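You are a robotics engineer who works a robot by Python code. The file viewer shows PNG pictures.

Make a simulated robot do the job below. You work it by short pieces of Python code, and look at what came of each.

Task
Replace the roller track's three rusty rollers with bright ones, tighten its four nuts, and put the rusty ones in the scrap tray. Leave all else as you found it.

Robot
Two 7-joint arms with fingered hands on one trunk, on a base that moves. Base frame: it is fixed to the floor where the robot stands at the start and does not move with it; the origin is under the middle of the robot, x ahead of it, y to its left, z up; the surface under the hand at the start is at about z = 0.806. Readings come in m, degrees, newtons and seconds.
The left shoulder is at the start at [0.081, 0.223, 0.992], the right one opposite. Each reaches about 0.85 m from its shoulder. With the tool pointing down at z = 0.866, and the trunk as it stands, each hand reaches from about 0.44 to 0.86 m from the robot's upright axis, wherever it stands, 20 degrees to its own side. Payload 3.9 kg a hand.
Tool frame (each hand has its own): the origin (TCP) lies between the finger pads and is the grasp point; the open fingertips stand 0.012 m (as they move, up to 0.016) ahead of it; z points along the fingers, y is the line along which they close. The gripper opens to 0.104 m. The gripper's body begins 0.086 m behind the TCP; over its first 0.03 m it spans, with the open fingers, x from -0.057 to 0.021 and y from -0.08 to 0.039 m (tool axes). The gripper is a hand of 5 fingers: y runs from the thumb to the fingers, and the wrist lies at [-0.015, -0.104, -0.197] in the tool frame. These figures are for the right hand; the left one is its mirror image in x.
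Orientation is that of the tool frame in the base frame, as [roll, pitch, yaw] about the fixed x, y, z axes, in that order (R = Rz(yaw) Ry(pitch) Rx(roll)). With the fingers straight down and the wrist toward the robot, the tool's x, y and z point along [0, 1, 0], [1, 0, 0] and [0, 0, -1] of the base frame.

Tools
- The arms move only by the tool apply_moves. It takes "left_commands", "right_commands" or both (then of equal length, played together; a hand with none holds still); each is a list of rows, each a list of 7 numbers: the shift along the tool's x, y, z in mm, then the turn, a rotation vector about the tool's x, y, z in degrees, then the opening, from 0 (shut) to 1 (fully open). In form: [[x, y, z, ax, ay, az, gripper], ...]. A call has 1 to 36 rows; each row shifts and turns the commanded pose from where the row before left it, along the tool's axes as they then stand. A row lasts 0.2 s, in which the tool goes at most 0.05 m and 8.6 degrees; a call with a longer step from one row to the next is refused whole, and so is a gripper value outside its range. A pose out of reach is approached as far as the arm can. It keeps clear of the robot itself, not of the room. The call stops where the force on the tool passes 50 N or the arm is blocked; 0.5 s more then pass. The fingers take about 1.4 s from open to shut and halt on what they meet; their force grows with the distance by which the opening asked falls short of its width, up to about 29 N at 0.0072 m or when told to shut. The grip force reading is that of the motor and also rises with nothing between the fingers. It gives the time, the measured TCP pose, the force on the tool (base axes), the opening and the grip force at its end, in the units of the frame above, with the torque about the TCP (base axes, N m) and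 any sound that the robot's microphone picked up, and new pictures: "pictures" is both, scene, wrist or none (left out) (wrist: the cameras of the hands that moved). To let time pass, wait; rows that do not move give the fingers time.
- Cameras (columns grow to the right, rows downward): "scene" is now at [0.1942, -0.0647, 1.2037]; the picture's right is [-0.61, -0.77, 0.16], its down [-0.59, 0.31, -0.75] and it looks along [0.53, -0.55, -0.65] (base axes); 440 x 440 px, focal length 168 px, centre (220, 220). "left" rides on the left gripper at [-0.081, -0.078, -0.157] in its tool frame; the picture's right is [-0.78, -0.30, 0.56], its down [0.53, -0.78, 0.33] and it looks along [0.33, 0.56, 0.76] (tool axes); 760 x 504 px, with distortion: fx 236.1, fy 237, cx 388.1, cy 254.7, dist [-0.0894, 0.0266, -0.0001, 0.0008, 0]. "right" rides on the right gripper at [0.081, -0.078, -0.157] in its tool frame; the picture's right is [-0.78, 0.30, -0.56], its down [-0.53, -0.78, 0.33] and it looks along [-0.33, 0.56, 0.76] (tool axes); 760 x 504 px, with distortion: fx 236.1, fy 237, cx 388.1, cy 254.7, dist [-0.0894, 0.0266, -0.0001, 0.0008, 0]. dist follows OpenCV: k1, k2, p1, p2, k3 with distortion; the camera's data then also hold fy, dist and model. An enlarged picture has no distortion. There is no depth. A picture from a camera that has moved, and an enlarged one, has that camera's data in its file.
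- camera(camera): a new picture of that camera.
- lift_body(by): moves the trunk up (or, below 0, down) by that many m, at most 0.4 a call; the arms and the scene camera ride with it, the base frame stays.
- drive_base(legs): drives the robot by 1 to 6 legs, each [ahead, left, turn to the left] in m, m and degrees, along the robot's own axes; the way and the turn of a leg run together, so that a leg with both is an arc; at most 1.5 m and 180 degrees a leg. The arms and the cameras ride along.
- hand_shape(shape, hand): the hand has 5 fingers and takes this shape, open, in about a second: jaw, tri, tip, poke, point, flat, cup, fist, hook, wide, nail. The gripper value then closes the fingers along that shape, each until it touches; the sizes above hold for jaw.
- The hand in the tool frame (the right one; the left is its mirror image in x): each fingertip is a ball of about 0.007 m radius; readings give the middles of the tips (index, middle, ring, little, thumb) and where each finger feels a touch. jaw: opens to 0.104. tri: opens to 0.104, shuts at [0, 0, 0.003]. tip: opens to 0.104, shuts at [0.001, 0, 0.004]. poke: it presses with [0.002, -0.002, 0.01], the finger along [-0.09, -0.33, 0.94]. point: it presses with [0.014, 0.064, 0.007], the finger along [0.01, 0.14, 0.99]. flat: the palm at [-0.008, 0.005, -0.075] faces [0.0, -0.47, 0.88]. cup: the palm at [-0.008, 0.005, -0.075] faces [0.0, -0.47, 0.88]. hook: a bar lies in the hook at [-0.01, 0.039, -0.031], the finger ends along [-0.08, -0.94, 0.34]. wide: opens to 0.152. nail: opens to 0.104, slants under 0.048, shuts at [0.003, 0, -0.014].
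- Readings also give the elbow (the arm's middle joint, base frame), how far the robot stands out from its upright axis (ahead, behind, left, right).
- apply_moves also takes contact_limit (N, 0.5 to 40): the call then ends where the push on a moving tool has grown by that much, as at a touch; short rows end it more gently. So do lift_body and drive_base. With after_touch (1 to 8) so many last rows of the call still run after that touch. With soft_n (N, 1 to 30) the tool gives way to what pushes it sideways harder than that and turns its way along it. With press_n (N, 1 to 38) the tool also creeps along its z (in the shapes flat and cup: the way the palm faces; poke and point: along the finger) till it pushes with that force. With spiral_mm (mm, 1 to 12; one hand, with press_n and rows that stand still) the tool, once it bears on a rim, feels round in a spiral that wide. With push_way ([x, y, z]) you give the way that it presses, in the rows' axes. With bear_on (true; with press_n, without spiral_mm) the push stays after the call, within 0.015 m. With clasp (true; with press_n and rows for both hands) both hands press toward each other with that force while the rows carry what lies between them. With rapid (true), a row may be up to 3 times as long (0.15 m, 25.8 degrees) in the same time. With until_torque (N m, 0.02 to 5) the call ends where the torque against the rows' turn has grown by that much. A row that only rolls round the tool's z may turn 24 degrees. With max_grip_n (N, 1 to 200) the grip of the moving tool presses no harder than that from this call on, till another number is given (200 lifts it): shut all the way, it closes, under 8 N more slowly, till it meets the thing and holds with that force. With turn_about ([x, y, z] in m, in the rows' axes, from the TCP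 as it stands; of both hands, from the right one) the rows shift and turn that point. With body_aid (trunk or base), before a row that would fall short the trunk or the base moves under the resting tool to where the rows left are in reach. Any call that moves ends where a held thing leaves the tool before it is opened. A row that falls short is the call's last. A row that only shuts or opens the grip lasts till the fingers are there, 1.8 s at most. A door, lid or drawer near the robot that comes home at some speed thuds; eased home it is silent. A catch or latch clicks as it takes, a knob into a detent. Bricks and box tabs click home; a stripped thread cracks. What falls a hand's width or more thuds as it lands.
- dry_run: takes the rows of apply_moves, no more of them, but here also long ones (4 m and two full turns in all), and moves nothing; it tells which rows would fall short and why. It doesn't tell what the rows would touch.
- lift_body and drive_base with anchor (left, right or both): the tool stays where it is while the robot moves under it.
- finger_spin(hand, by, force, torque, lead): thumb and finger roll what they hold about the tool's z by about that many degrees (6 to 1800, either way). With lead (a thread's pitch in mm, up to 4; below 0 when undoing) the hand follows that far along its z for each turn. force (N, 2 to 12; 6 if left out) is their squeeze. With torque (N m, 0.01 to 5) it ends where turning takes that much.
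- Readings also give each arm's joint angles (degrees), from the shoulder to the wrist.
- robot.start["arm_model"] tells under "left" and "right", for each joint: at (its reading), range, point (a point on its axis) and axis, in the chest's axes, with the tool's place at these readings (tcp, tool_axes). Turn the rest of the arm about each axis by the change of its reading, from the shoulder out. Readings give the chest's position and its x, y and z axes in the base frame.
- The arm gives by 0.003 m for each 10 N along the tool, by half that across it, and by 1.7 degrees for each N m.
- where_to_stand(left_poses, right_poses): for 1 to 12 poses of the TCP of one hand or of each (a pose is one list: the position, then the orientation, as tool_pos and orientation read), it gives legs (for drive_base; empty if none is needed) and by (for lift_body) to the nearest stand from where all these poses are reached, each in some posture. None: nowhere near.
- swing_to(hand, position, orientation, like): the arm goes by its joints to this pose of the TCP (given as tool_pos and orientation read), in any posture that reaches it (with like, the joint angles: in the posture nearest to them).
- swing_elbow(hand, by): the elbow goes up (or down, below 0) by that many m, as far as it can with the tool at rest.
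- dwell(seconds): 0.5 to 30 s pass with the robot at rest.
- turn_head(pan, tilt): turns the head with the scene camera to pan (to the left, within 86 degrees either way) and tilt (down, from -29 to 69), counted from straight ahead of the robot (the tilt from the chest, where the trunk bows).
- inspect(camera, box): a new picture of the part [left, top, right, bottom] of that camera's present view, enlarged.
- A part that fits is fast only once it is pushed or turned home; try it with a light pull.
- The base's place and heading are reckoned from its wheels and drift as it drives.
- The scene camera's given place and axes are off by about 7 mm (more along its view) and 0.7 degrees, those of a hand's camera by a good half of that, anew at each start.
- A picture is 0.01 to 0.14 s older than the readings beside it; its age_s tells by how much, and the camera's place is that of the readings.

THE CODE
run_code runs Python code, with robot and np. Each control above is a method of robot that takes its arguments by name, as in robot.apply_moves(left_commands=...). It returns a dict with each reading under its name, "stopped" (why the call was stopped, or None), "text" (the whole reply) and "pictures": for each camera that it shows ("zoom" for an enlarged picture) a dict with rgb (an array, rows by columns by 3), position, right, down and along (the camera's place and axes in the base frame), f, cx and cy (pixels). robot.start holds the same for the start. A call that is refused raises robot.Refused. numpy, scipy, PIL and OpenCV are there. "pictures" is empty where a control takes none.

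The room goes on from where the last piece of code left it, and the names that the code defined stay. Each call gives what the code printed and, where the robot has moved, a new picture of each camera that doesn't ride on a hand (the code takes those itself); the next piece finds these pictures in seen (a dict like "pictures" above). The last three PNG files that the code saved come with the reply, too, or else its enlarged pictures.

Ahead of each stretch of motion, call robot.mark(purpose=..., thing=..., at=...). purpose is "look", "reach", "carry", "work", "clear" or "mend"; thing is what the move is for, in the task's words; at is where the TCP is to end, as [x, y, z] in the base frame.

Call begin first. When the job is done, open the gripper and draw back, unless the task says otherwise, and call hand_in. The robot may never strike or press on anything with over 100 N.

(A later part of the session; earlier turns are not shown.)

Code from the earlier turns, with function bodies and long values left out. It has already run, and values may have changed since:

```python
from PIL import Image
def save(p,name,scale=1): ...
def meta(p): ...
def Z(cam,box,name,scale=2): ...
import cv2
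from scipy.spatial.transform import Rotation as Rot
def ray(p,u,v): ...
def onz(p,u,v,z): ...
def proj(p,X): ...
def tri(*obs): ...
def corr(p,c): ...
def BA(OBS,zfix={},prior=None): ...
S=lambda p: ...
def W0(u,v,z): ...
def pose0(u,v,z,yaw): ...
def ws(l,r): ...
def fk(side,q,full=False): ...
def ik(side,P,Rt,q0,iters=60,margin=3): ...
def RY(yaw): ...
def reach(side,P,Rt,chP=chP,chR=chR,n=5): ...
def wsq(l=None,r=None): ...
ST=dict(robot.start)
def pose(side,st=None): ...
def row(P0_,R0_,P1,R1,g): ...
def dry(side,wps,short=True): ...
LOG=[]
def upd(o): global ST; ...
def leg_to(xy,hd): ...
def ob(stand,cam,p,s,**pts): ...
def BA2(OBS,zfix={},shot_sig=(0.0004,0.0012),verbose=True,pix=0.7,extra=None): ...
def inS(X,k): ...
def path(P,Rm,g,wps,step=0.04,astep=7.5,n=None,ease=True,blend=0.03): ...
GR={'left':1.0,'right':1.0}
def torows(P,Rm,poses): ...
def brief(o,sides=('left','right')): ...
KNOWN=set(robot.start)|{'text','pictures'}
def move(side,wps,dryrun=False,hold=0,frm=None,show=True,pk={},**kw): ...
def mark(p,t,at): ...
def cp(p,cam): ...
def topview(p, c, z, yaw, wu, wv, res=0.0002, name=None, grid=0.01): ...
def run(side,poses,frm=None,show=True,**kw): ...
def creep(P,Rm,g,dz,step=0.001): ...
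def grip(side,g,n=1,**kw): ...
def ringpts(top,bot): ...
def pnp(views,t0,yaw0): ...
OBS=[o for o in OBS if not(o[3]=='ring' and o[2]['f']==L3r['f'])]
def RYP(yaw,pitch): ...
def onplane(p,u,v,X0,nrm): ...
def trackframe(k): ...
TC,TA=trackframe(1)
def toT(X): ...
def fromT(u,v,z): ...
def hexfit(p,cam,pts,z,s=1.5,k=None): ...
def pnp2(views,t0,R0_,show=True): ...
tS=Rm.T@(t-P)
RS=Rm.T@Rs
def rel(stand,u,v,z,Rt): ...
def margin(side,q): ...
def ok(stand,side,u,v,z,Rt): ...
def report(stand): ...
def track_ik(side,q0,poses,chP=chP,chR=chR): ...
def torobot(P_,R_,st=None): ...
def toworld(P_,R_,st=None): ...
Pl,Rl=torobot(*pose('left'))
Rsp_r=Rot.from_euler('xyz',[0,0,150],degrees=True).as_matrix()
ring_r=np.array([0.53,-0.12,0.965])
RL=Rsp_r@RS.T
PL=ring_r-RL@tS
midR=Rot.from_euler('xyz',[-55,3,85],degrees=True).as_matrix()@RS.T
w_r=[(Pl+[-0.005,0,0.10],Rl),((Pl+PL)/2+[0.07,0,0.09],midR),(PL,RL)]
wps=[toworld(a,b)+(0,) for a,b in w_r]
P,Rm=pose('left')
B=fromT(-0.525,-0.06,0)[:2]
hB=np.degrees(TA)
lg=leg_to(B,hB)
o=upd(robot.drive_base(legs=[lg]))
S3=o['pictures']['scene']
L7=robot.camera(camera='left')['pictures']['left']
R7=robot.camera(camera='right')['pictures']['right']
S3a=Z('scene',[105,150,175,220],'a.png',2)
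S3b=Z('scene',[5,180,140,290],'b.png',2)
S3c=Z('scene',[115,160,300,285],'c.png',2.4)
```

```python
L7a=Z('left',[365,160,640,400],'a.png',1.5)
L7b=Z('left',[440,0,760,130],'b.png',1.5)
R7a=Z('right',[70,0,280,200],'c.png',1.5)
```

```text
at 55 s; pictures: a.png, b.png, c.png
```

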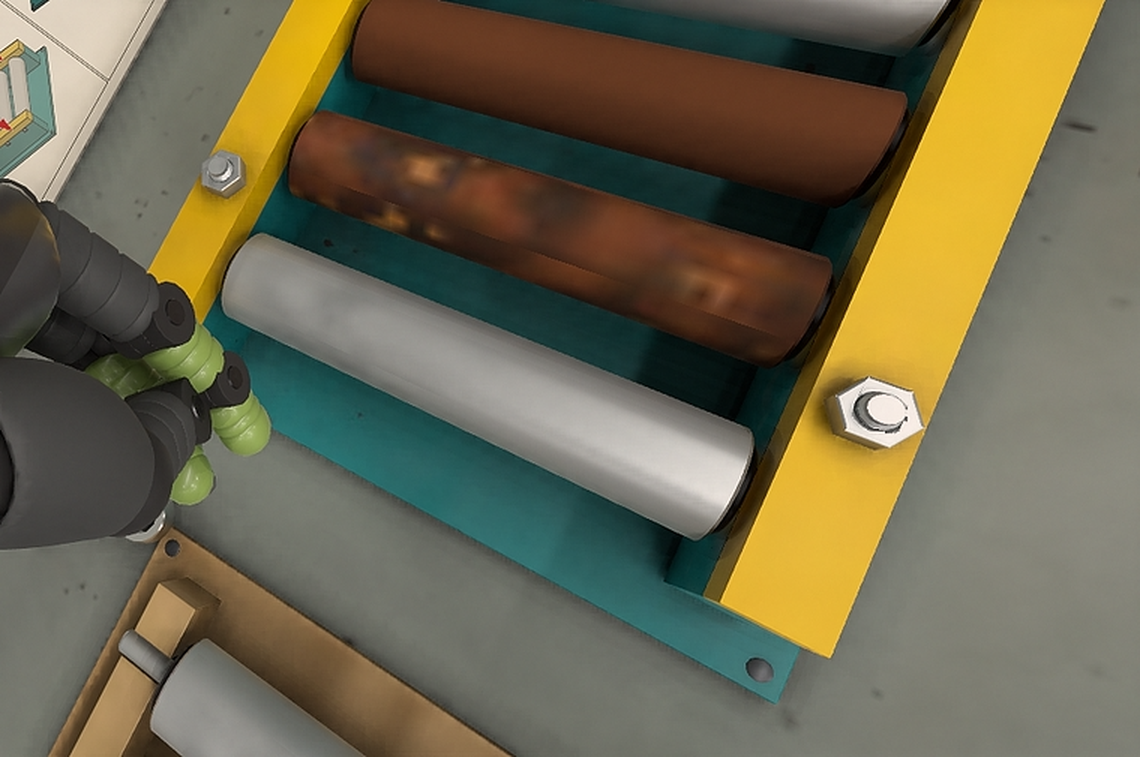

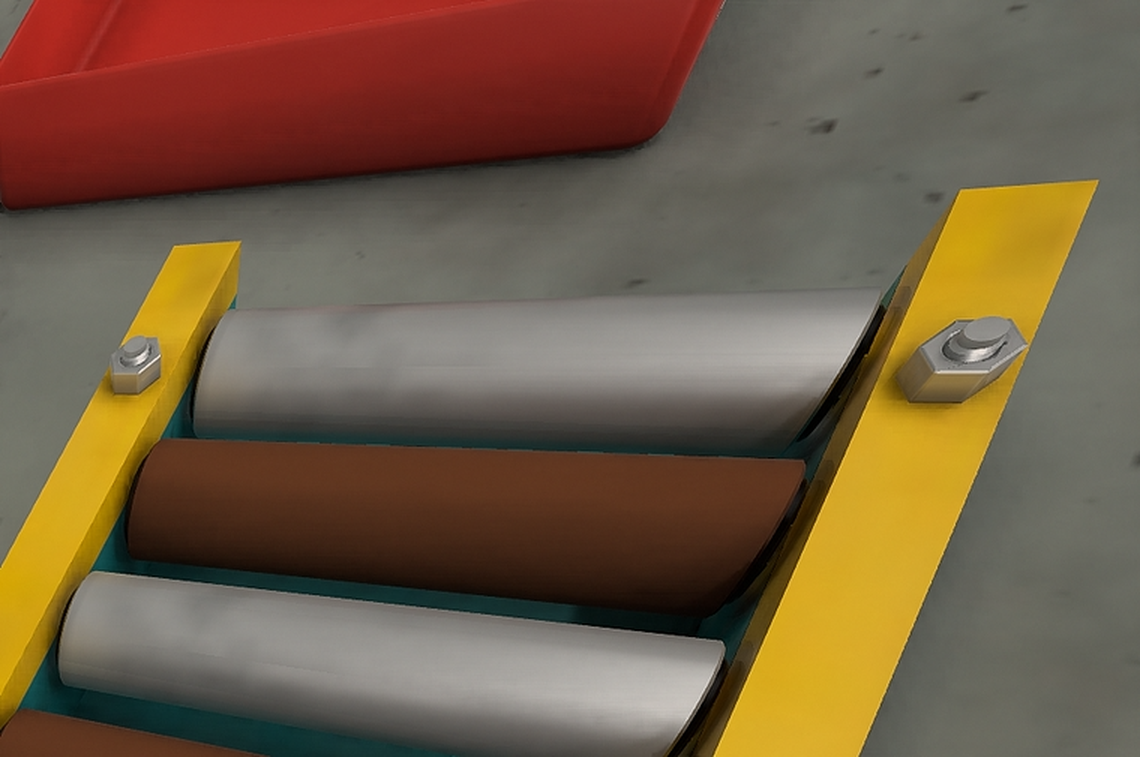

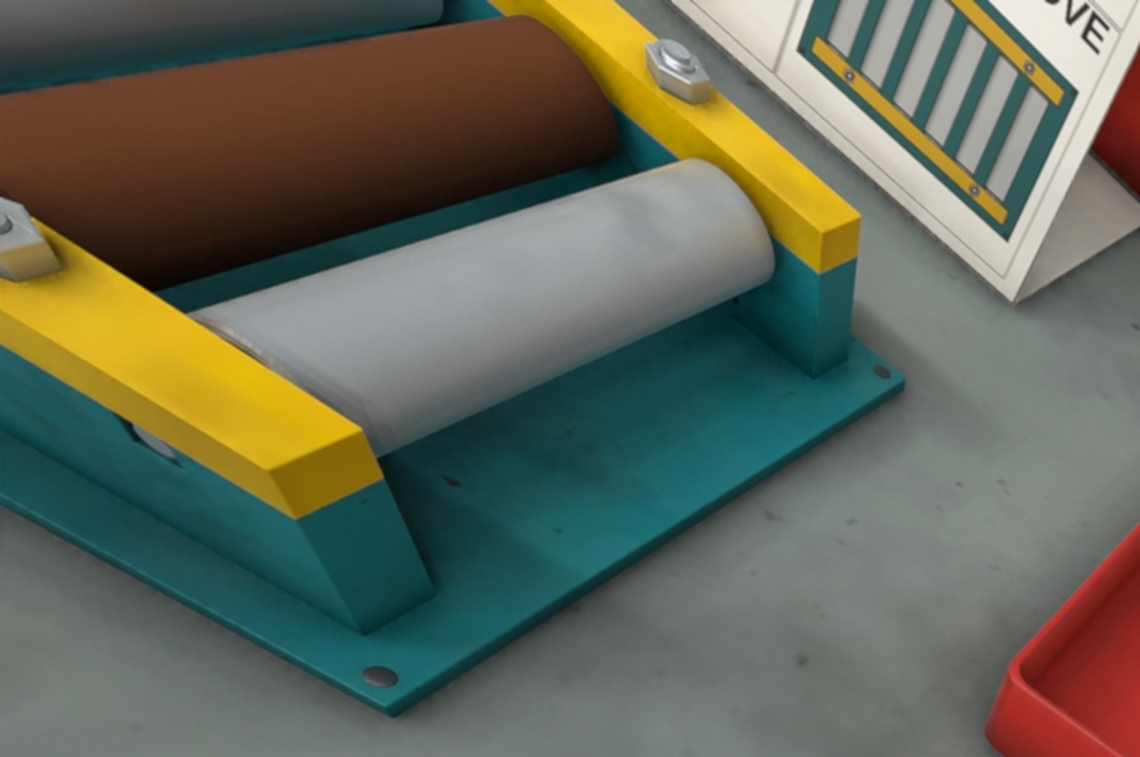

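```python
ob(2,'left',L7a,1.5,sFL=(219,163),sNL=(883,409),nbi=(720,602),nbo=(831,657),rvNL=(760,670),kFR=(172,547),wFRo=(160,583))
ob(2,'left',L7b,1.5,sFR=(134,345),sNR=(987,330),fbRo=(174,246),fbRi=(241,241),nbRi=(960,190),nbRo=(1098,180))
ob(2,'right',R7a,1.5,sFR=(674,50),fbRo=(861,217),fbRi=(823,234),nbRi=(361,428),nbRo=(270,472),rvNR=(380,677))
ob(2,'scene',S3c,2.4,sFL=(342,274),sFR=(801,289),sNL=(202,603),sNR=(833,637),fbo=(236,271),fbi=(221,298),fbRo=(921,293),fbRi=(927,324),nbi=(66,586),nbo=(38,636),nbRi=(998,636),nbRo=(1011,696),rvNL=(75,738),rvNR=(993,799),kFR=(101,407))
ob(2,'scene',S3b,2,kNL=(57,675),kNR=(537,711),kFR=(831,221),wNLo=(27,606),wNRo=(485,638),wNLi=(73,561),wFRo=(778,192),wFLo=(439,179))
ob(2,'scene',S3a,2,kFR=(346,647),fbo=(645,345),fbi=(614,407),wFRo=(247,591),spot1=(37,510))
CAL,TS,PW,SH=BA2(OBS,{'spot1':(.800,.0007)})
TC,TA=trackframe(2)
for k in['sNL','sNR','sFL','sFR','nbo','fbo','fbRo','nbRo','kFR']: print(k,inS(PW[k],2),toT(inS(PW[k],2)))
print('robot',toT(np.r_[ST['robot x, y, heading'][:2],0]))
pp=cp(S3a,'scene'); rg=onz(pp,388/2,570/2,0.811); nk=onz(pp,372/2,300/2,0.806); print('ring',toT(rg),'neck',toT(nk),np.degrees(np.arctan2(*(toT(nk)-toT(rg))[1::-1])))
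```

```text
pix rms 0.4176559775515423
scene [ 1.3835 -3.5914 -9.6359] [-0.2109  0.5309  0.2917] sd [0.9025 1.0498 1.0446]
left [ 0.1828 -1.5423  2.64  ] [ 0.4906 -0.2113  0.2937] sd [0.7278 0.715  0.9156]
right [ 1.474   2.5944 -5.0259] [-0.0355  0.2594 -0.1681] sd [0.9742 0.913  1.0411]
stands [[ 0.      0.      0.    ]
 [ 0.8387 -0.2133 -0.0425]
 [ 0.0019  1.8906 -0.17  ]]
shot rms [0.2015 0.1788 0.2925 0.0323 0.0395 0.0378]
centre [ 0.4822 -0.5704  0.8893] yaw -7.820924897863315 du 0.21958799074696672 dv 0.24708133747877695
sNL [ 0.3904 -0.433   0.8895] [-0.1097  0.1236  0.8895]
sNR [ 0.3566 -0.6778  0.8897] [-0.1099 -0.1235  0.8897]
sFL [ 0.6076 -0.463   0.8893] [0.1096 0.1235 0.8893]
sFR [ 0.5744 -0.7078  0.8888] [ 0.11   -0.1236  0.8888]
nbo [ 0.3863 -0.3663  0.8782] [-0.1228  0.1892  0.8782]
fbo [ 0.6294 -0.3996  0.8777] [0.1225 0.1892 0.8777]
fbRo [ 0.5779 -0.775   0.877 ] [ 0.1226 -0.1896  0.877 ]
nbRo [ 0.335  -0.7417  0.8773] [-0.1226 -0.1898  0.8773]
kFR [ 0.6016 -0.3017  0.8057] [0.0817 0.2824 0.8057]
robot [-0.5203 -0.0635  0.    ]
ring [0.1071 0.2791 0.811 ] neck [0.2395 0.3415 0.806 ] 25.233363874455957
at 55 s; pictures: none, as the robot has not moved
```

```python
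TAd=np.degrees(TA)
def RT_(yaw,pitch=0): return RYP(yaw+TAd,pitch)
STUD={n:inS(PW['s'+n],2) for n in('NL','NR','FL','FR')}
BARZ=0.8778
NOFF={'left':np.array([-0.003,-0.0015,0.0]),'right':np.array([0.003,-0.0015,0.0])}
def nutpose(side,xy,z,yaw):
    Rm=RT_(yaw); return np.r_[(np.r_[xy[:2],0]-Rm@NOFF[side])[:2],z],Rm
Pn,Rn=nutpose('left',STUD['NL'],0.8705,60)
mark('reach','nut',Pn)
o=upd(robot.hand_shape(shape='nail',hand='left')); GR['left']=1.0
wps=[(Pn+[0,0,0.05],Rn,0.3),(Pn+[0,0,0.018],Rn,0.3)]
move('left',wps+[(Pn,Rn,0.3)],dryrun=True)
```

```text
9 rows: every row is in reach
left fingertips at the last pose, as now bent (base frame): [[0.439, -0.466, 0.867], [0.395, -0.421, 0.916], [0.403, -0.406, 0.925], [0.409, -0.397, 0.931], [0.346, -0.395, 0.867]]
at 57 s; pictures: scene
```

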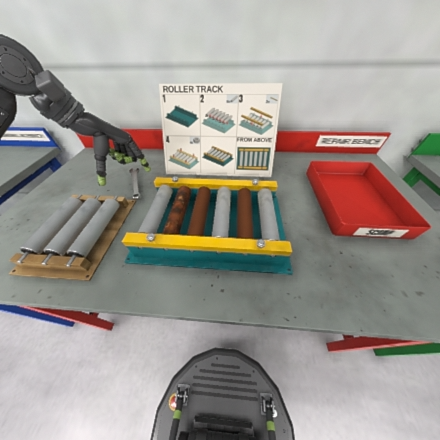

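```python
S4a=Z('scene',[115,160,160,205],'c.png',2)
o=move('left',wps); assert o['stopped'] is None
print(o['left_fingertips'])
def zoomat(cam,X,half,name=None,scale=1.5):
    """enlarged picture around a base-frame point; half = half width in px of the plain view"""
    if cam=='scene': p=robot.camera(camera='scene')['pictures']['scene']; a=1
    else: p=robot.camera(camera=cam)['pictures'][cam]; a=504/760
    u,v=proj(cp(p,cam),X)[0]; Hh,Ww=p['rgb'].shape[:2]
    u=np.clip(u,half,Ww-half); v=np.clip(v,half*a,Hh-half*a)
    q=robot.inspect(camera=cam,box=[int(round(x)) for x in(u-half,v-half*a,u+half,v+half*a)])['pictures']['zoom']
    if name: save(q,name,scale if cam!='scene' else 2)
    return q
def overlay(p,cam,pts,name,scale=1.5,lines=()):
    im=np.array(Image.fromarray(p['rgb']).resize((int(p['rgb'].shape[1]*scale),int(p['rgb'].shape[0]*scale)),Image.LANCZOS))
    for X in pts:
        u,v=proj(cp(p,cam),X)[0]*scale; cv2.drawMarker(im,(int(u),int(v)),(255,0,0),cv2.MARKER_CROSS,14,1)
    for Ln in lines:
        uv=(proj(cp(p,cam),np.array(Ln))*scale).astype(np.int32); cv2.polylines(im,[uv],False,(0,255,255),1,cv2.LINE_AA)
    Image.fromarray(im).save(name)
def hexline(c,z,ang,r=0.00982): return [[c[0]+r*np.cos(np.radians(ang+TAd+60*k)),c[1]+r*np.sin(np.radians(ang+TAd+60*k)),z] for k in range(7)]
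N1=zoomat('left',STUD['NL'],55)
overlay(N1,'left',[STUD['NL']],'a.png',lines=[hexline(STUD['NL'],BARZ+0.008,0),hexline(STUD['NL'],BARZ,0)])
N1s=zoomat('scene',STUD['NL'],25); overlay(N1s,'scene',[STUD['NL']],'b.png',2)
```

```text
t 59.6 stopped None {}
  left [0.3935, -0.4291, 0.8876] [-179.9, 0.2, 52.1] F [0.5, -0.8, 0.2] T [-0.02, 0.0, 0.0] w 0.0309 gf 0.1 {}
    q [99.1, 67.7, -61.3, 136.7, 83.0, -78.8, 39.3]
    err mm [ 0.0721  2.4813 -0.9   ] deg [-0.0965  0.2017 -0.0792] new keys {"left joints allow a turn about the tool's z of": [210.0, -150.0]}
[[-0.0022, 0.0235, -0.0144], [0.0095, -0.0033, -0.0466], [0.0253, -0.007, -0.055], [0.0357, -0.0085, -0.0618], [-0.0014, -0.0227, -0.015]]
at 60 s; pictures: scene, c.png, a.png, b.png
```

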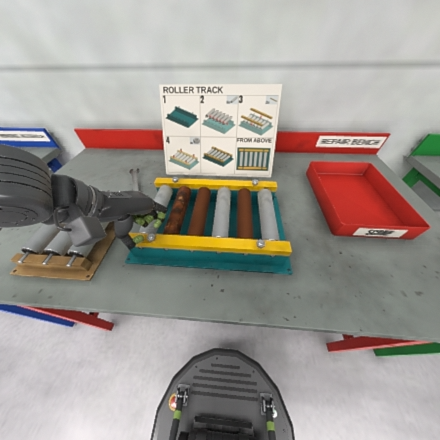

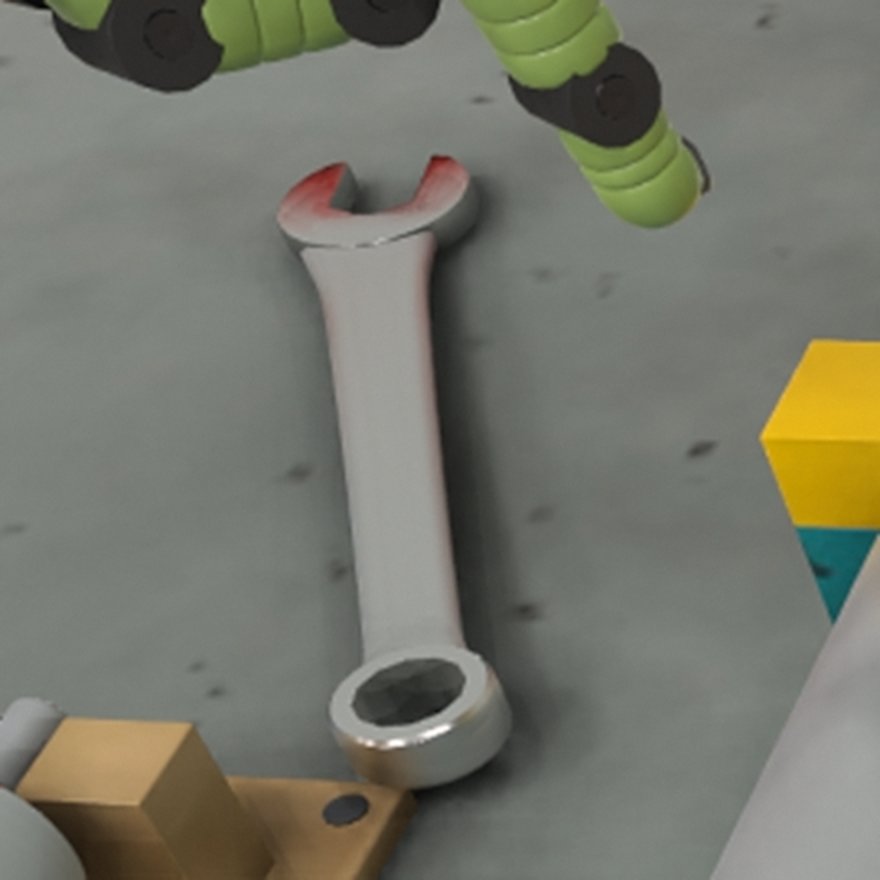

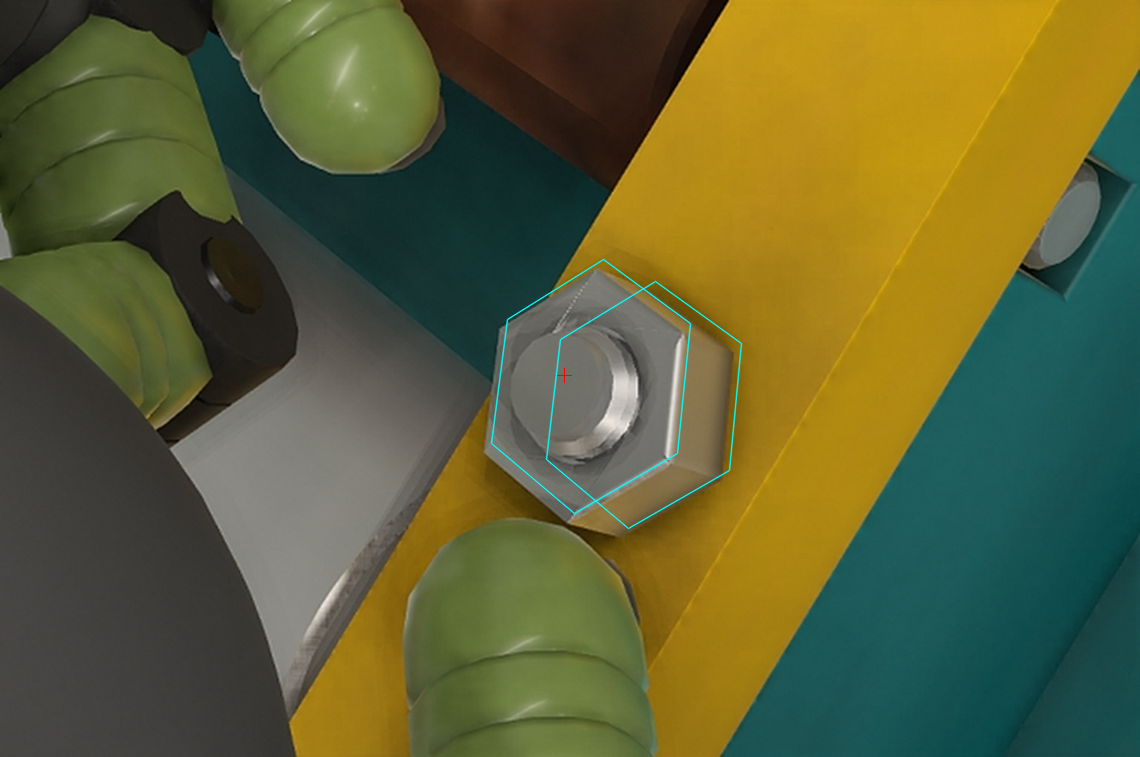

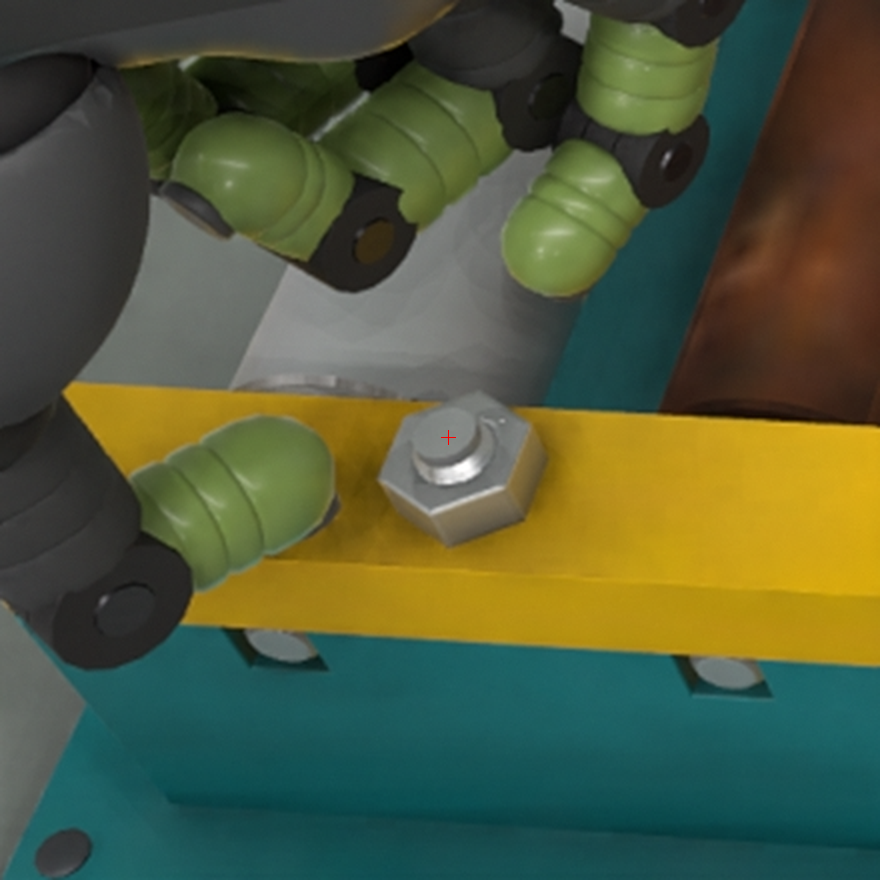

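```python
STZ=0.8893
sNL=onz(cp(N1,'left'),561/1.5,387/1.5,STZ); print(sNL-STUD['NL'])
Pn,Rn=nutpose('left',sNL,0.8735,60)
P,Rm=pose('left')
poses=path(P,Rm,0.3,[(Pn+[0,0,0.008],Rn,0.25),(Pn,Rn,0.25)],step=0.004,ease=False,blend=0.002)+creep(Pn,Rn,0.25,-0.007)
o=run('left',poses,contact_limit=1.5)
N2=zoomat('left',sNL,55); overlay(N2,'left',[sNL],'a.png',lines=[hexline(sNL,BARZ+0.008,0)])
N1s=zoomat('scene',STUD['NL'],25,'b.png')
```

```text
[-0.0001  0.0009 -0.0002]
t 61.8 stopped stopped in row 8 (left hand): the force on the tool changed by as much as was asked; the commanded pose now lies on the row's line, as far along as the tool got {}
  left [0.3937, -0.4321, 0.8716] [179.6, -0.2, 52.1] F [0.2, -0.6, 0.4] T [-0.04, 0.02, -0.01] w 0.0266 gf 0.1 {}
    q [96.7, 68.0, -62.4, 138.1, 79.3, -77.0, 40.4]
    err mm [ 0.3542 -1.4165  5.1   ] deg [-0.0876 -0.4386 -0.0798] {"left joints allow a turn about the tool's z of": [210.0, -150.0], 'stopped in row 8 (left hand)': "the force on the tool changed by as much as was asked; the commanded pose now lies on the row's line, as far along as the tool got"}
    tips [[-0.0025, 0.0214, -0.0141], [0.0095, -0.0033, -0.0466], [0.0253, -0.0076, -0.0552], [0.0357, -0.0085, -0.0618], [-0.0017, -0.0203, -0.0144]]
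at 62 s; pictures: scene, a.png, b.png
```

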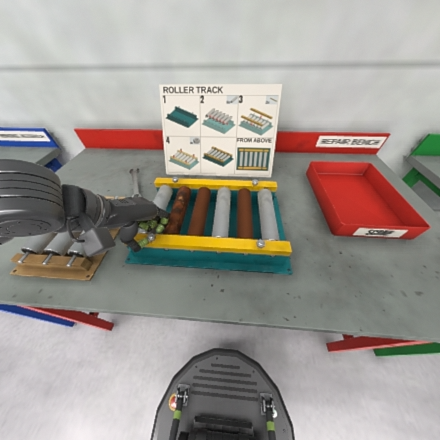

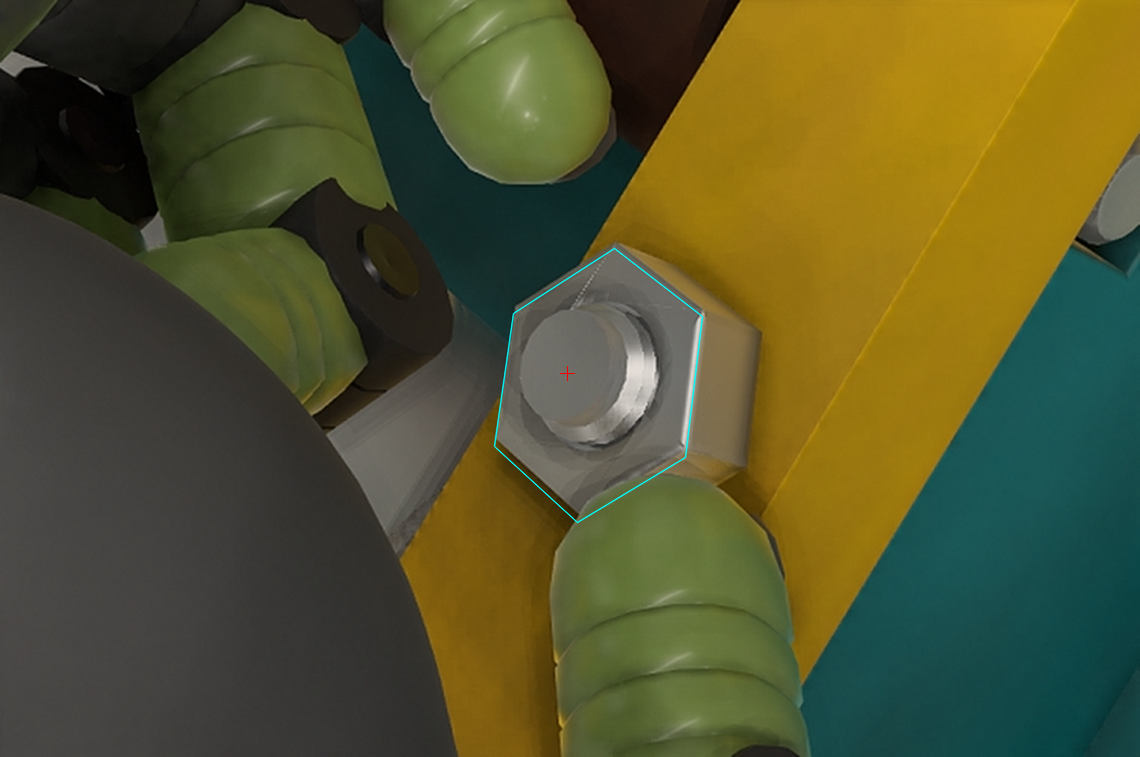

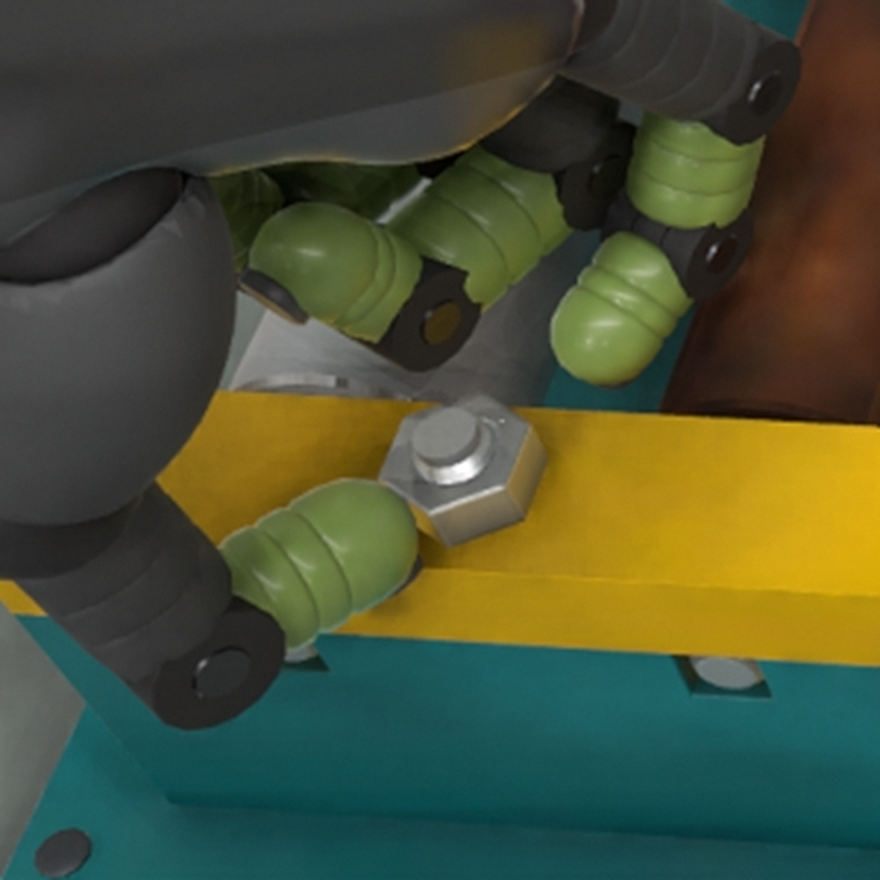

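```python
P,Rm=pose('left'); print('stud in tool',Rm.T@(sNL-P))
tips=[P+Rm@np.array(ST['left_fingertips'][i]) for i in(0,4)]
for t_ in tips: print(proj(cp(N2,'left'),t_)*1.5, proj(cp(N1s,'scene'),t_)*2)
mark('work','nut',P)
o=upd(robot.finger_spin(hand='left',by=-45,force=10,torque=1.0,lead=-1.5)); print(o['text'])
N2=zoomat('left',sNL,55); overlay(N2,'left',[sNL],'a.png',lines=[hexline(sNL,BARZ+0.008,0)])
N1s=zoomat('scene',STUD['NL'],25,'b.png')
```

```text
stud in tool [-0.002  -0.0025 -0.0177]
[[513.0181 106.7097]] [[592.961  332.8241]]
[[666.0245 616.6072]] [[337.8327 549.4632]]
clock: 78.6
left_tool_pos: [0.3904, -0.428, 0.8739]
left_orientation: [179.5, 0.3, 101.4]
left_contact_force: [0.4, 0.3, 0.6]
left_mean force: [0.0, 0.14, 0.53]
left_torque: [-0.02, -0.02, 0.01]
left_grip_width: 0.0282
left_grip_force: 0.1
left_shape: nail
left_fingertips: [[-0.002, 0.0214, -0.0129], [0.0086, -0.0041, -0.0475], [0.0249, -0.0071, -0.0546], [0.0357, -0.0085, -0.0618], [-0.0025, -0.0234, -0.0149]]
left_joint angles: [102.1, 50.2, -66.7, 142.3, 68.0, -114.8, 99.7]
left_elbow: [0.3202, -0.1427, 0.9892]
right_tool_pos: [0.2464, -1.0295, 0.9994]
right_orientation: [-179.9, -0.1, 82.4]
right_contact_force: [0.7, -0.1, -0.4]
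right_mean force: [-0.04, 0.24, 0.08]
right_torque: [0.02, -0.01, 0.02]
right_grip_width: 0.1036
right_grip_force: 0.1
right_shape: jaw
right_fingertips: [[0.0066, 0.058, 0.003], [-0.0113, 0.0585, 0.0045], [-0.0275, 0.0591, -0.0002], [-0.0426, 0.0571, -0.0184], [-0.0003, -0.0587, 0.0022]]
right_joint angles: [62.0, 127.9, -24.5, 122.4, 118.7, -63.1, 13.5]
right_elbow: [-0.1569, -1.0374, 1.1352]
trunk travel left (down, up): [-0.125, 0.267]
robot x, y, heading: [-0.042, -0.5625, -7.9]
stands out: [0.474, 0.44, 0.535, 0.561]
chest position: [0.0002, -0.5683, 1.001]
chest axes: [[0.9599, -0.1274, -0.2497], [0.1318, 0.9913, 0.0007], [0.2474, -0.0336, 0.9683]]
head pan, tilt: [5.0, 35.0]
fingers rolled: -45.0
strokes: 2
at 79 s; pictures: scene, a.png, b.png
```

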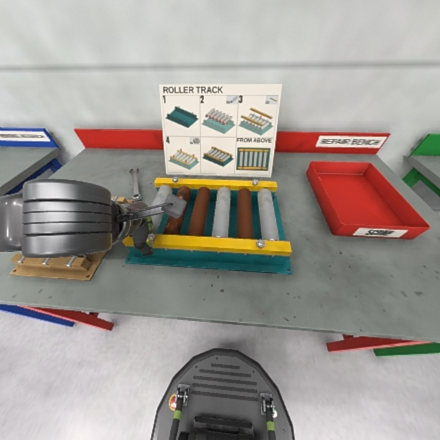

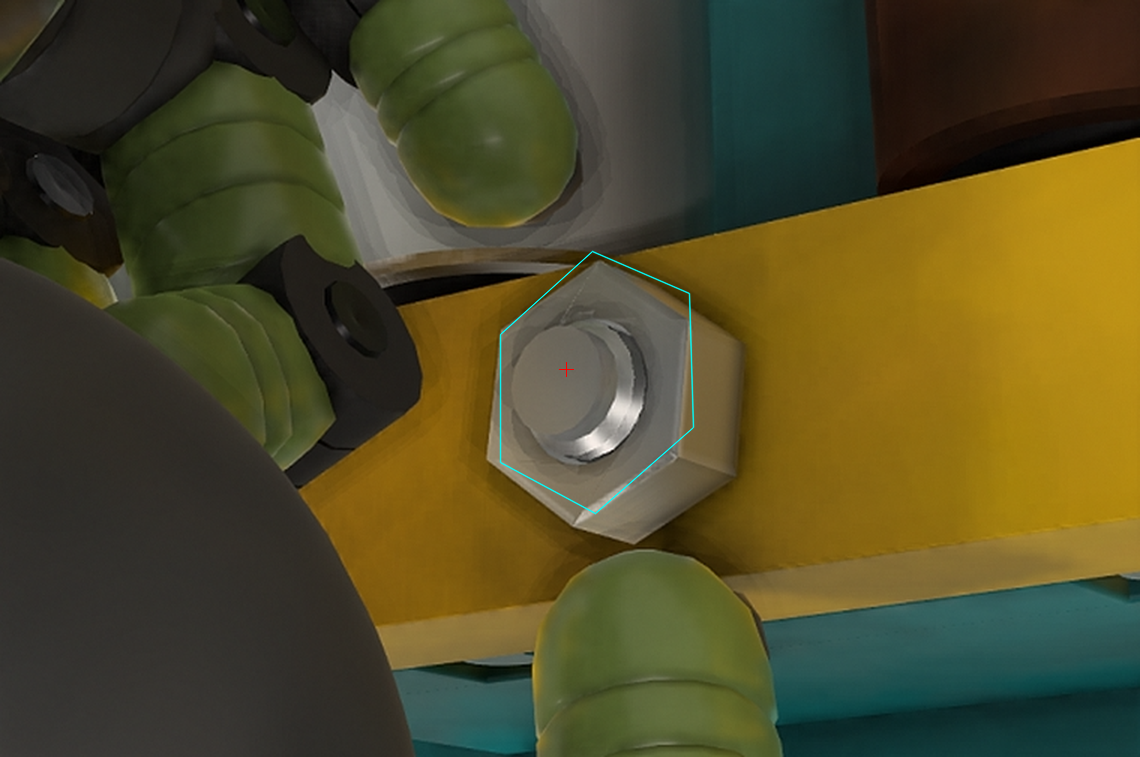

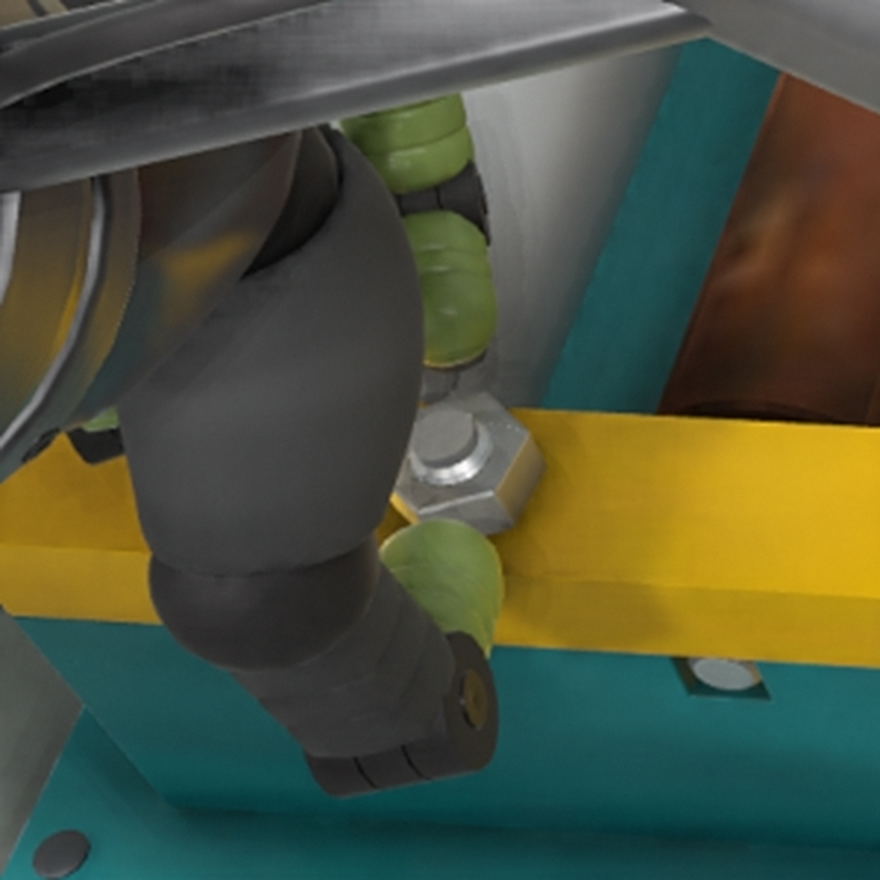

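```python
P,Rm=pose('left'); Pn,_=nutpose('left',sNL,0.8712,Rot.from_matrix(Rm).as_euler('xyz',degrees=True)[2]-TAd); print((Pn-P)*1000)
GR['left']=0.26
o=run('left',[((P+Pn)/2,Rm,0.26),(Pn,Rm,0.26)])
o=upd(robot.finger_spin(hand='left',by=-720,force=6,lead=-1.0)); brief(o,('left',)); print(o['text'][-300:]); print(o['left_fingertips'])
N2=zoomat('left',sNL,55); overlay(N2,'left',[sNL],'a.png',lines=[hexline(sNL,BARZ+0.008,0)])
N1s=zoomat('scene',STUD['NL'],25,'b.png')
```

```text
[ 0.7987 -0.8963 -2.7   ]
t 79.5 stopped None {}
  left [0.3903, -0.4288, 0.8723] [179.3, 0.4, 101.5] F [-0.4, 0.0, 2.0] T [-0.02, 0.03, -0.04] w 0.0272 gf 0.0 {'left_touch': [None, None, None, None, [-0.0061, -0.0162, -0.0069]]}
    q [104.9, 50.9, -70.5, 142.3, 68.3, -112.5, 100.7]
    err mm [-0.8987  0.0963  1.1   ] deg [-0.0583 -0.2159  0.1012] {'left_touch': [None, None, None, None, [-0.0061, -0.0162, -0.0069]], "left joints allow a turn about the tool's z of": [260.0, -100.0]}
    tips [[-0.0018, 0.0211, -0.0129], [0.0086, -0.0041, -0.0475], [0.0249, -0.0071, -0.0546], [0.0355, -0.008, -0.0612], [-0.0015, -0.0219, -0.015]]
t 139.9 stopped None {}
  left [0.3894, -0.4326, 0.8826] [179.1, 0.5, 101.9] F [-0.4, -0.2, -0.1] T [-0.02, 0.01, 0.0] w 0.0209 gf 0.1 {'left_mean force': [0.32, 0.01, 0.48]}
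    q [139.8, 50.9, -104.0, 141.6, 77.9, -92.8, 107.6]
p): [-0.122, 0.269]
robot x, y, heading: [-0.042, -0.5625, -7.9]
stands out: [0.471, 0.441, 0.534, 0.56]
chest position: [0.001, -0.5676, 0.999]
chest axes: [[0.9587, -0.1273, -0.2544], [0.1318, 0.9913, 0.0007], [0.2521, -0.0342, 0.9671]]
head pan, tilt: [5.0, 35.0]
fingers rolled: -720.0
strokes: 5
[[-0.0035, 0.017, -0.0142], [0.0081, -0.0039, -0.048], [0.0251, -0.007, -0.0556], [0.0368, -0.0086, -0.0618], [-0.0019, -0.019, -0.0153]]
at 140 s; pictures: scene, a.png, b.png
```

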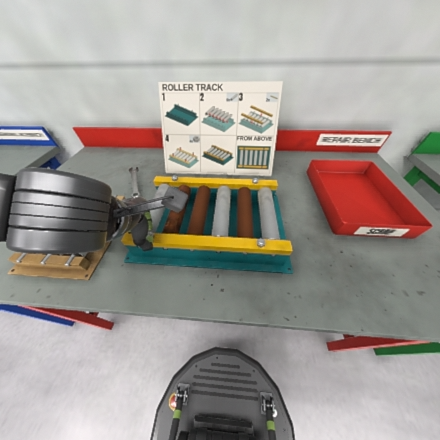

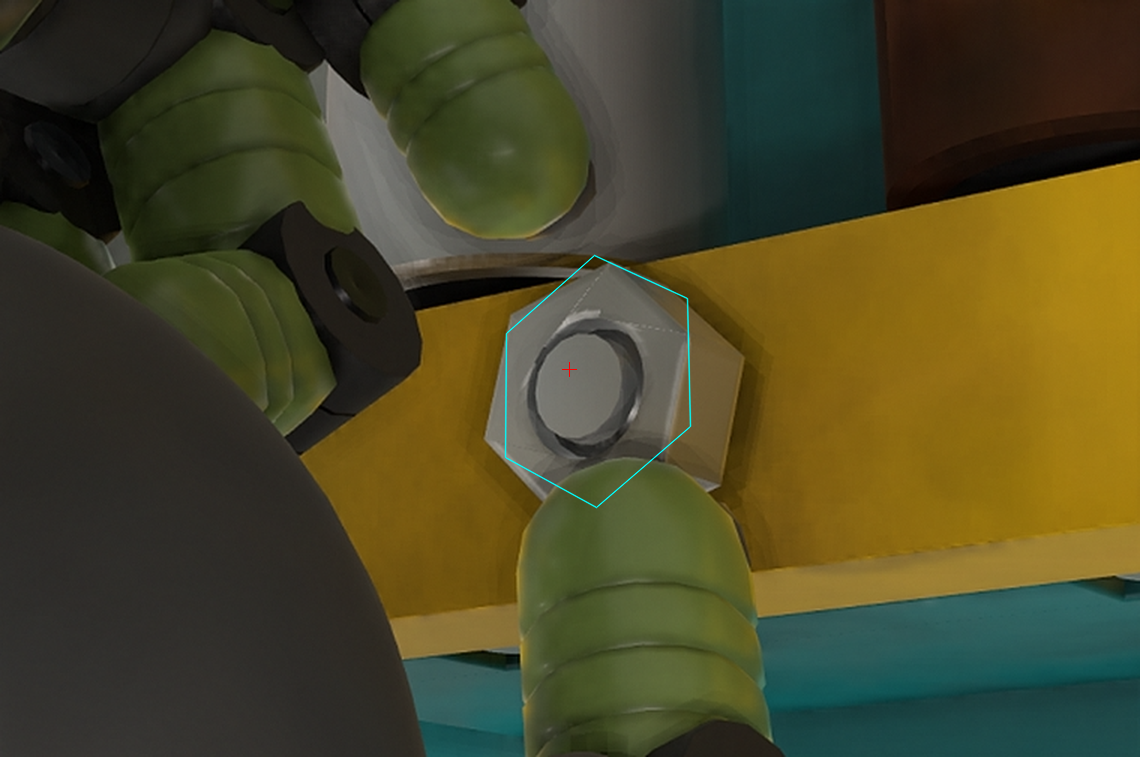

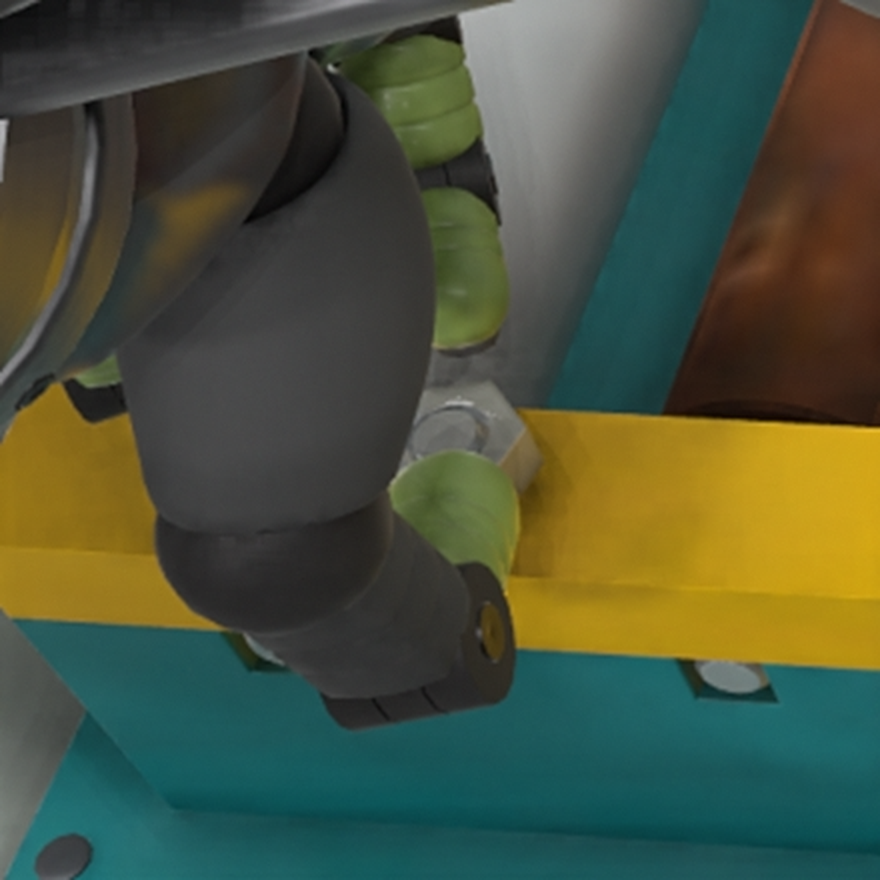

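```python
def yawof(side): return (Rot.from_matrix(pose(side)[1]).as_euler('xyz',degrees=True)[2]-TAd+90)%360-90
y0=yawof('left'); print(y0)
for ylo in(-30,-60,-80):
    wp=[nutpose('left',sNL,0.874,y) for y in np.linspace(y0,ylo,10)]+[nutpose('left',sNL,0.874,y) for y in np.linspace(ylo,110,10)]
    print(ylo,dry('left',wp)[:300])
for n in STUD:
    pl=[torobot(*nutpose('left',STUD[n],0.874,y)) for y in range(120,-91,-30)]
    q0=reach('left',*pl[3])[0]; qa,ea=track_ik('left',q0,pl[3::-1]); qb,eb=track_ik('left',q0,pl[3:])
    print(n,ea,eb); print(np.c_[range(120,-91,-30),np.vstack([qa[::-1],qb[1:]]).round()])
```

```text
109.72092489786334
-30 every row is in reach
left fingertips at the last pose, as now bent (base frame): [[0.409, -0.427, 0.888], [0.386, -0.421, 0.922], [0.379, -0.405, 0.93], [0.376, -0.394, 0.936], [0.374, -0.434, 0.889]]
-60 every row is in reach
left fingertips at the last pose, as now bent (base frame): [[0.409, -0.428, 0.888], [0.386, -0.421, 0.922], [0.379, -0.405, 0.93], [0.376, -0.394, 0.936], [0.374, -0.434, 0.889]]
-80 every row is in reach
left fingertips at the last pose, as now bent (base frame): [[0.409, -0.428, 0.888], [0.386, -0.422, 0.922], [0.379, -0.406, 0.93], [0.376, -0.394, 0.936], [0.374, -0.434, 0.889]]
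NL 0.00024352999720067607 0.00024352999720067607
[[ 120.  115.   47.  -81.  140.   74. -114.  115.]
 [  90.   87.   53.  -49.  143.   66. -109.   74.]
 [  60.   80.   63.  -42.  138.   77.  -87.   39.]
 [  30.   75.   63.  -38.  129.   95.  -81.    1.]
 [   0.   77.   56.  -39.  117.  109.  -90.  -30.]
 [ -30.   80.   47.  -42.  107.  117. -104.  -54.]
 [ -60.   90.   42.  -55.  100.  124. -114.  -78.]
 [ -90.  112.   39.  -86.   98.  132. -114. -111.]]
NR 0.00011148593813451363 0.00014133000719369036
[[ 120.  122.   -2.  -89.  108.   81. -113.  135.]
 [  90.  105.    5.  -76.  118.   61. -114.  102.]
 [  60.   97.   13.  -67.  122.   58. -101.   68.]
 [  30.   93.   18.  -63.  119.   69.  -86.   34.]
 [   0.   91.   18.  -60.  109.   88.  -81.   -3.]
 [ -30.   92.   12.  -60.   96.  103.  -89.  -37.]
 [ -60.   94.    4.  -61.   82.  112. -104.  -65.]
 [ -90.  102.   -2.  -71.   72.  120. -114.  -93.]]
FL 0.00018409162391904487 0.04786204098007522
[[ 120.   98.   32.  -66.   93.   46. -106.   76.]
 [  90.   95.   39.  -63.   96.   56.  -88.   48.]
 [  60.   93.   42.  -58.   90.   72.  -78.   12.]
 [  30.   92.   38.  -54.   76.   89.  -82.  -26.]
 [   0.   97.   29.  -54.   56.   99.  -96.  -61.]
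 [ -30.  105.   15.  -59.   27.   99. -114.  -99.]
 [ -60.  120.    7. -140.   22.  164. -114. -137.]
 [ -90.  124.    3. -146.   31.  156. -114. -165.]]
FR 0.00021522410280464807 0.0969737250821207
[[ 120.  105.   -6.  -75.   63.   46. -106.   88.]
 [  90.  103.    4.  -74.   75.   50.  -91.   65.]
 [  60.  101.    9.  -70.   76.   61.  -77.   33.]
 [  30.   99.    8.  -63.   66.   78.  -74.   -7.]
 [   0.  101.    0.  -59.   43.   93.  -84.  -49.]
 [ -30.  106.   -9.  -58.   23.   98. -100.  -83.]
 [ -60.  107.  -11.  -60.   23.   97. -114. -106.]
 [ -90.  113.  -13.  -83.   23.  114. -112. -134.]]
at 140 s; pictures: scene
```

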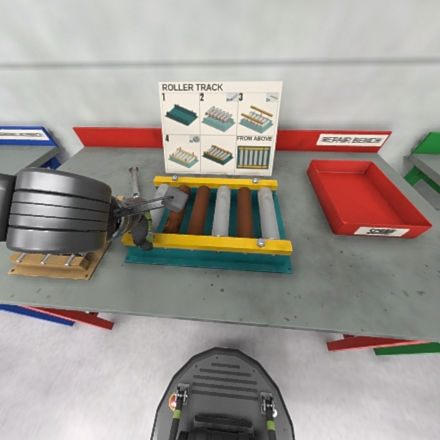

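```python
def nutmeasure(side,S_,name=None,half=45):
    p=zoomat(side,S_,half); 
    if name: save(p,name,1.5)
    return p
def roll_rows(deg,g,per=16):
    n=int(np.ceil(abs(deg)/per))+1; w=np.ones(n); w[0]=w[-1]=0.5
    return [[0,0,0,0,0,float(-deg*x/w.sum()),g] for x in w]     # deg>0: counter-clockwise seen from above
def studintool(side,S_):
    P,Rm=pose(side); return (Rm.T@(np.r_[S_[:2],P[2]]-P))[:2]*1000
def short(o,side,S_,tag=''):
    tp=np.array(o[side+'_fingertips'])[[0,4]]*1000
    print(tag,'t',o['clock'],'z',o[side+'_tool_pos'][2],'yaw %.0f'%yawof(side),'stud',studintool(side,S_).round(1),'F',o[side+'_contact_force'],'T',o[side+'_torque'],'w',o[side+'_grip_width'],'gf',o[side+'_grip_force'],'tips',tp.round(1).tolist(),o['stopped'] or '',{k:v for k,v in o.items() if k not in KNOWN and 'touch' not in k and 'mean' not in k and 'allow' not in k and 'stopped' not in k})
mark('work','nut',nutpose('left',sNL,0.8735,-15)[0])
wp=[nutpose('left',sNL,z,y)+(0.3,) for y,z in[(80,0.882),(50,0.881),(20,0.879),(-15,0.8735)]]
o=move('left',wp,pk=dict(astep=8.4,blend=0.001),show=False); short(o,'left',sNL,'back'); assert o['stopped'] is None
N2=zoomat('left',sNL,55); overlay(N2,'left',[sNL],'a.png',lines=[hexline(sNL,BARZ+0.0107,45)])
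```

```text
back t 143.6 z 0.8742 yaw -15 stud [-2.   0.2] F [-0.3, -0.7, -0.3] T [0.01, 0.0, -0.01] w 0.0308 gf 0.1 tips [[-1.3, 22.4, -13.9], [-2.6, -22.9, -15.2]]  {}
at 144 s; pictures: scene, a.png
```

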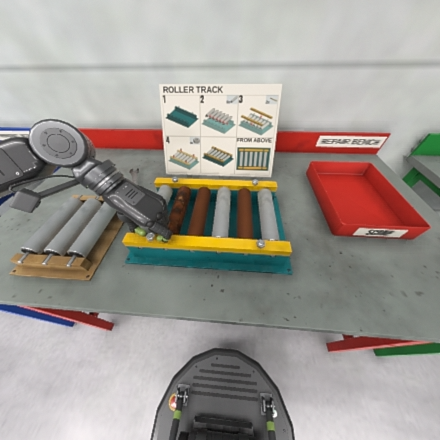

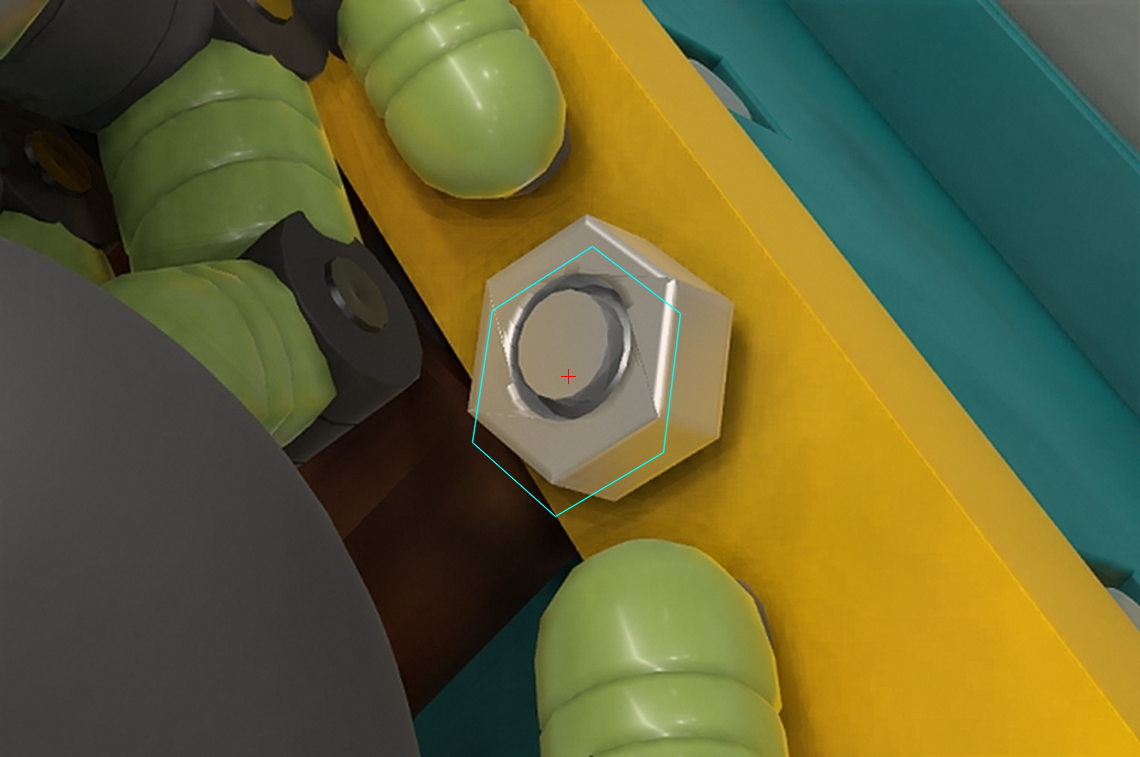

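```python
ob(2,'left',N1,1.5,sNL=(561,387)); ob(2,'left',N2,1.5,sNL=(565,344))
L8=Z('left',[440,130,760,504],'a.png',1.5)
L8b=Z('left',[130,0,440,200],'b.png',1.5)
```

```text
at 144 s; pictures: a.png, b.png
```

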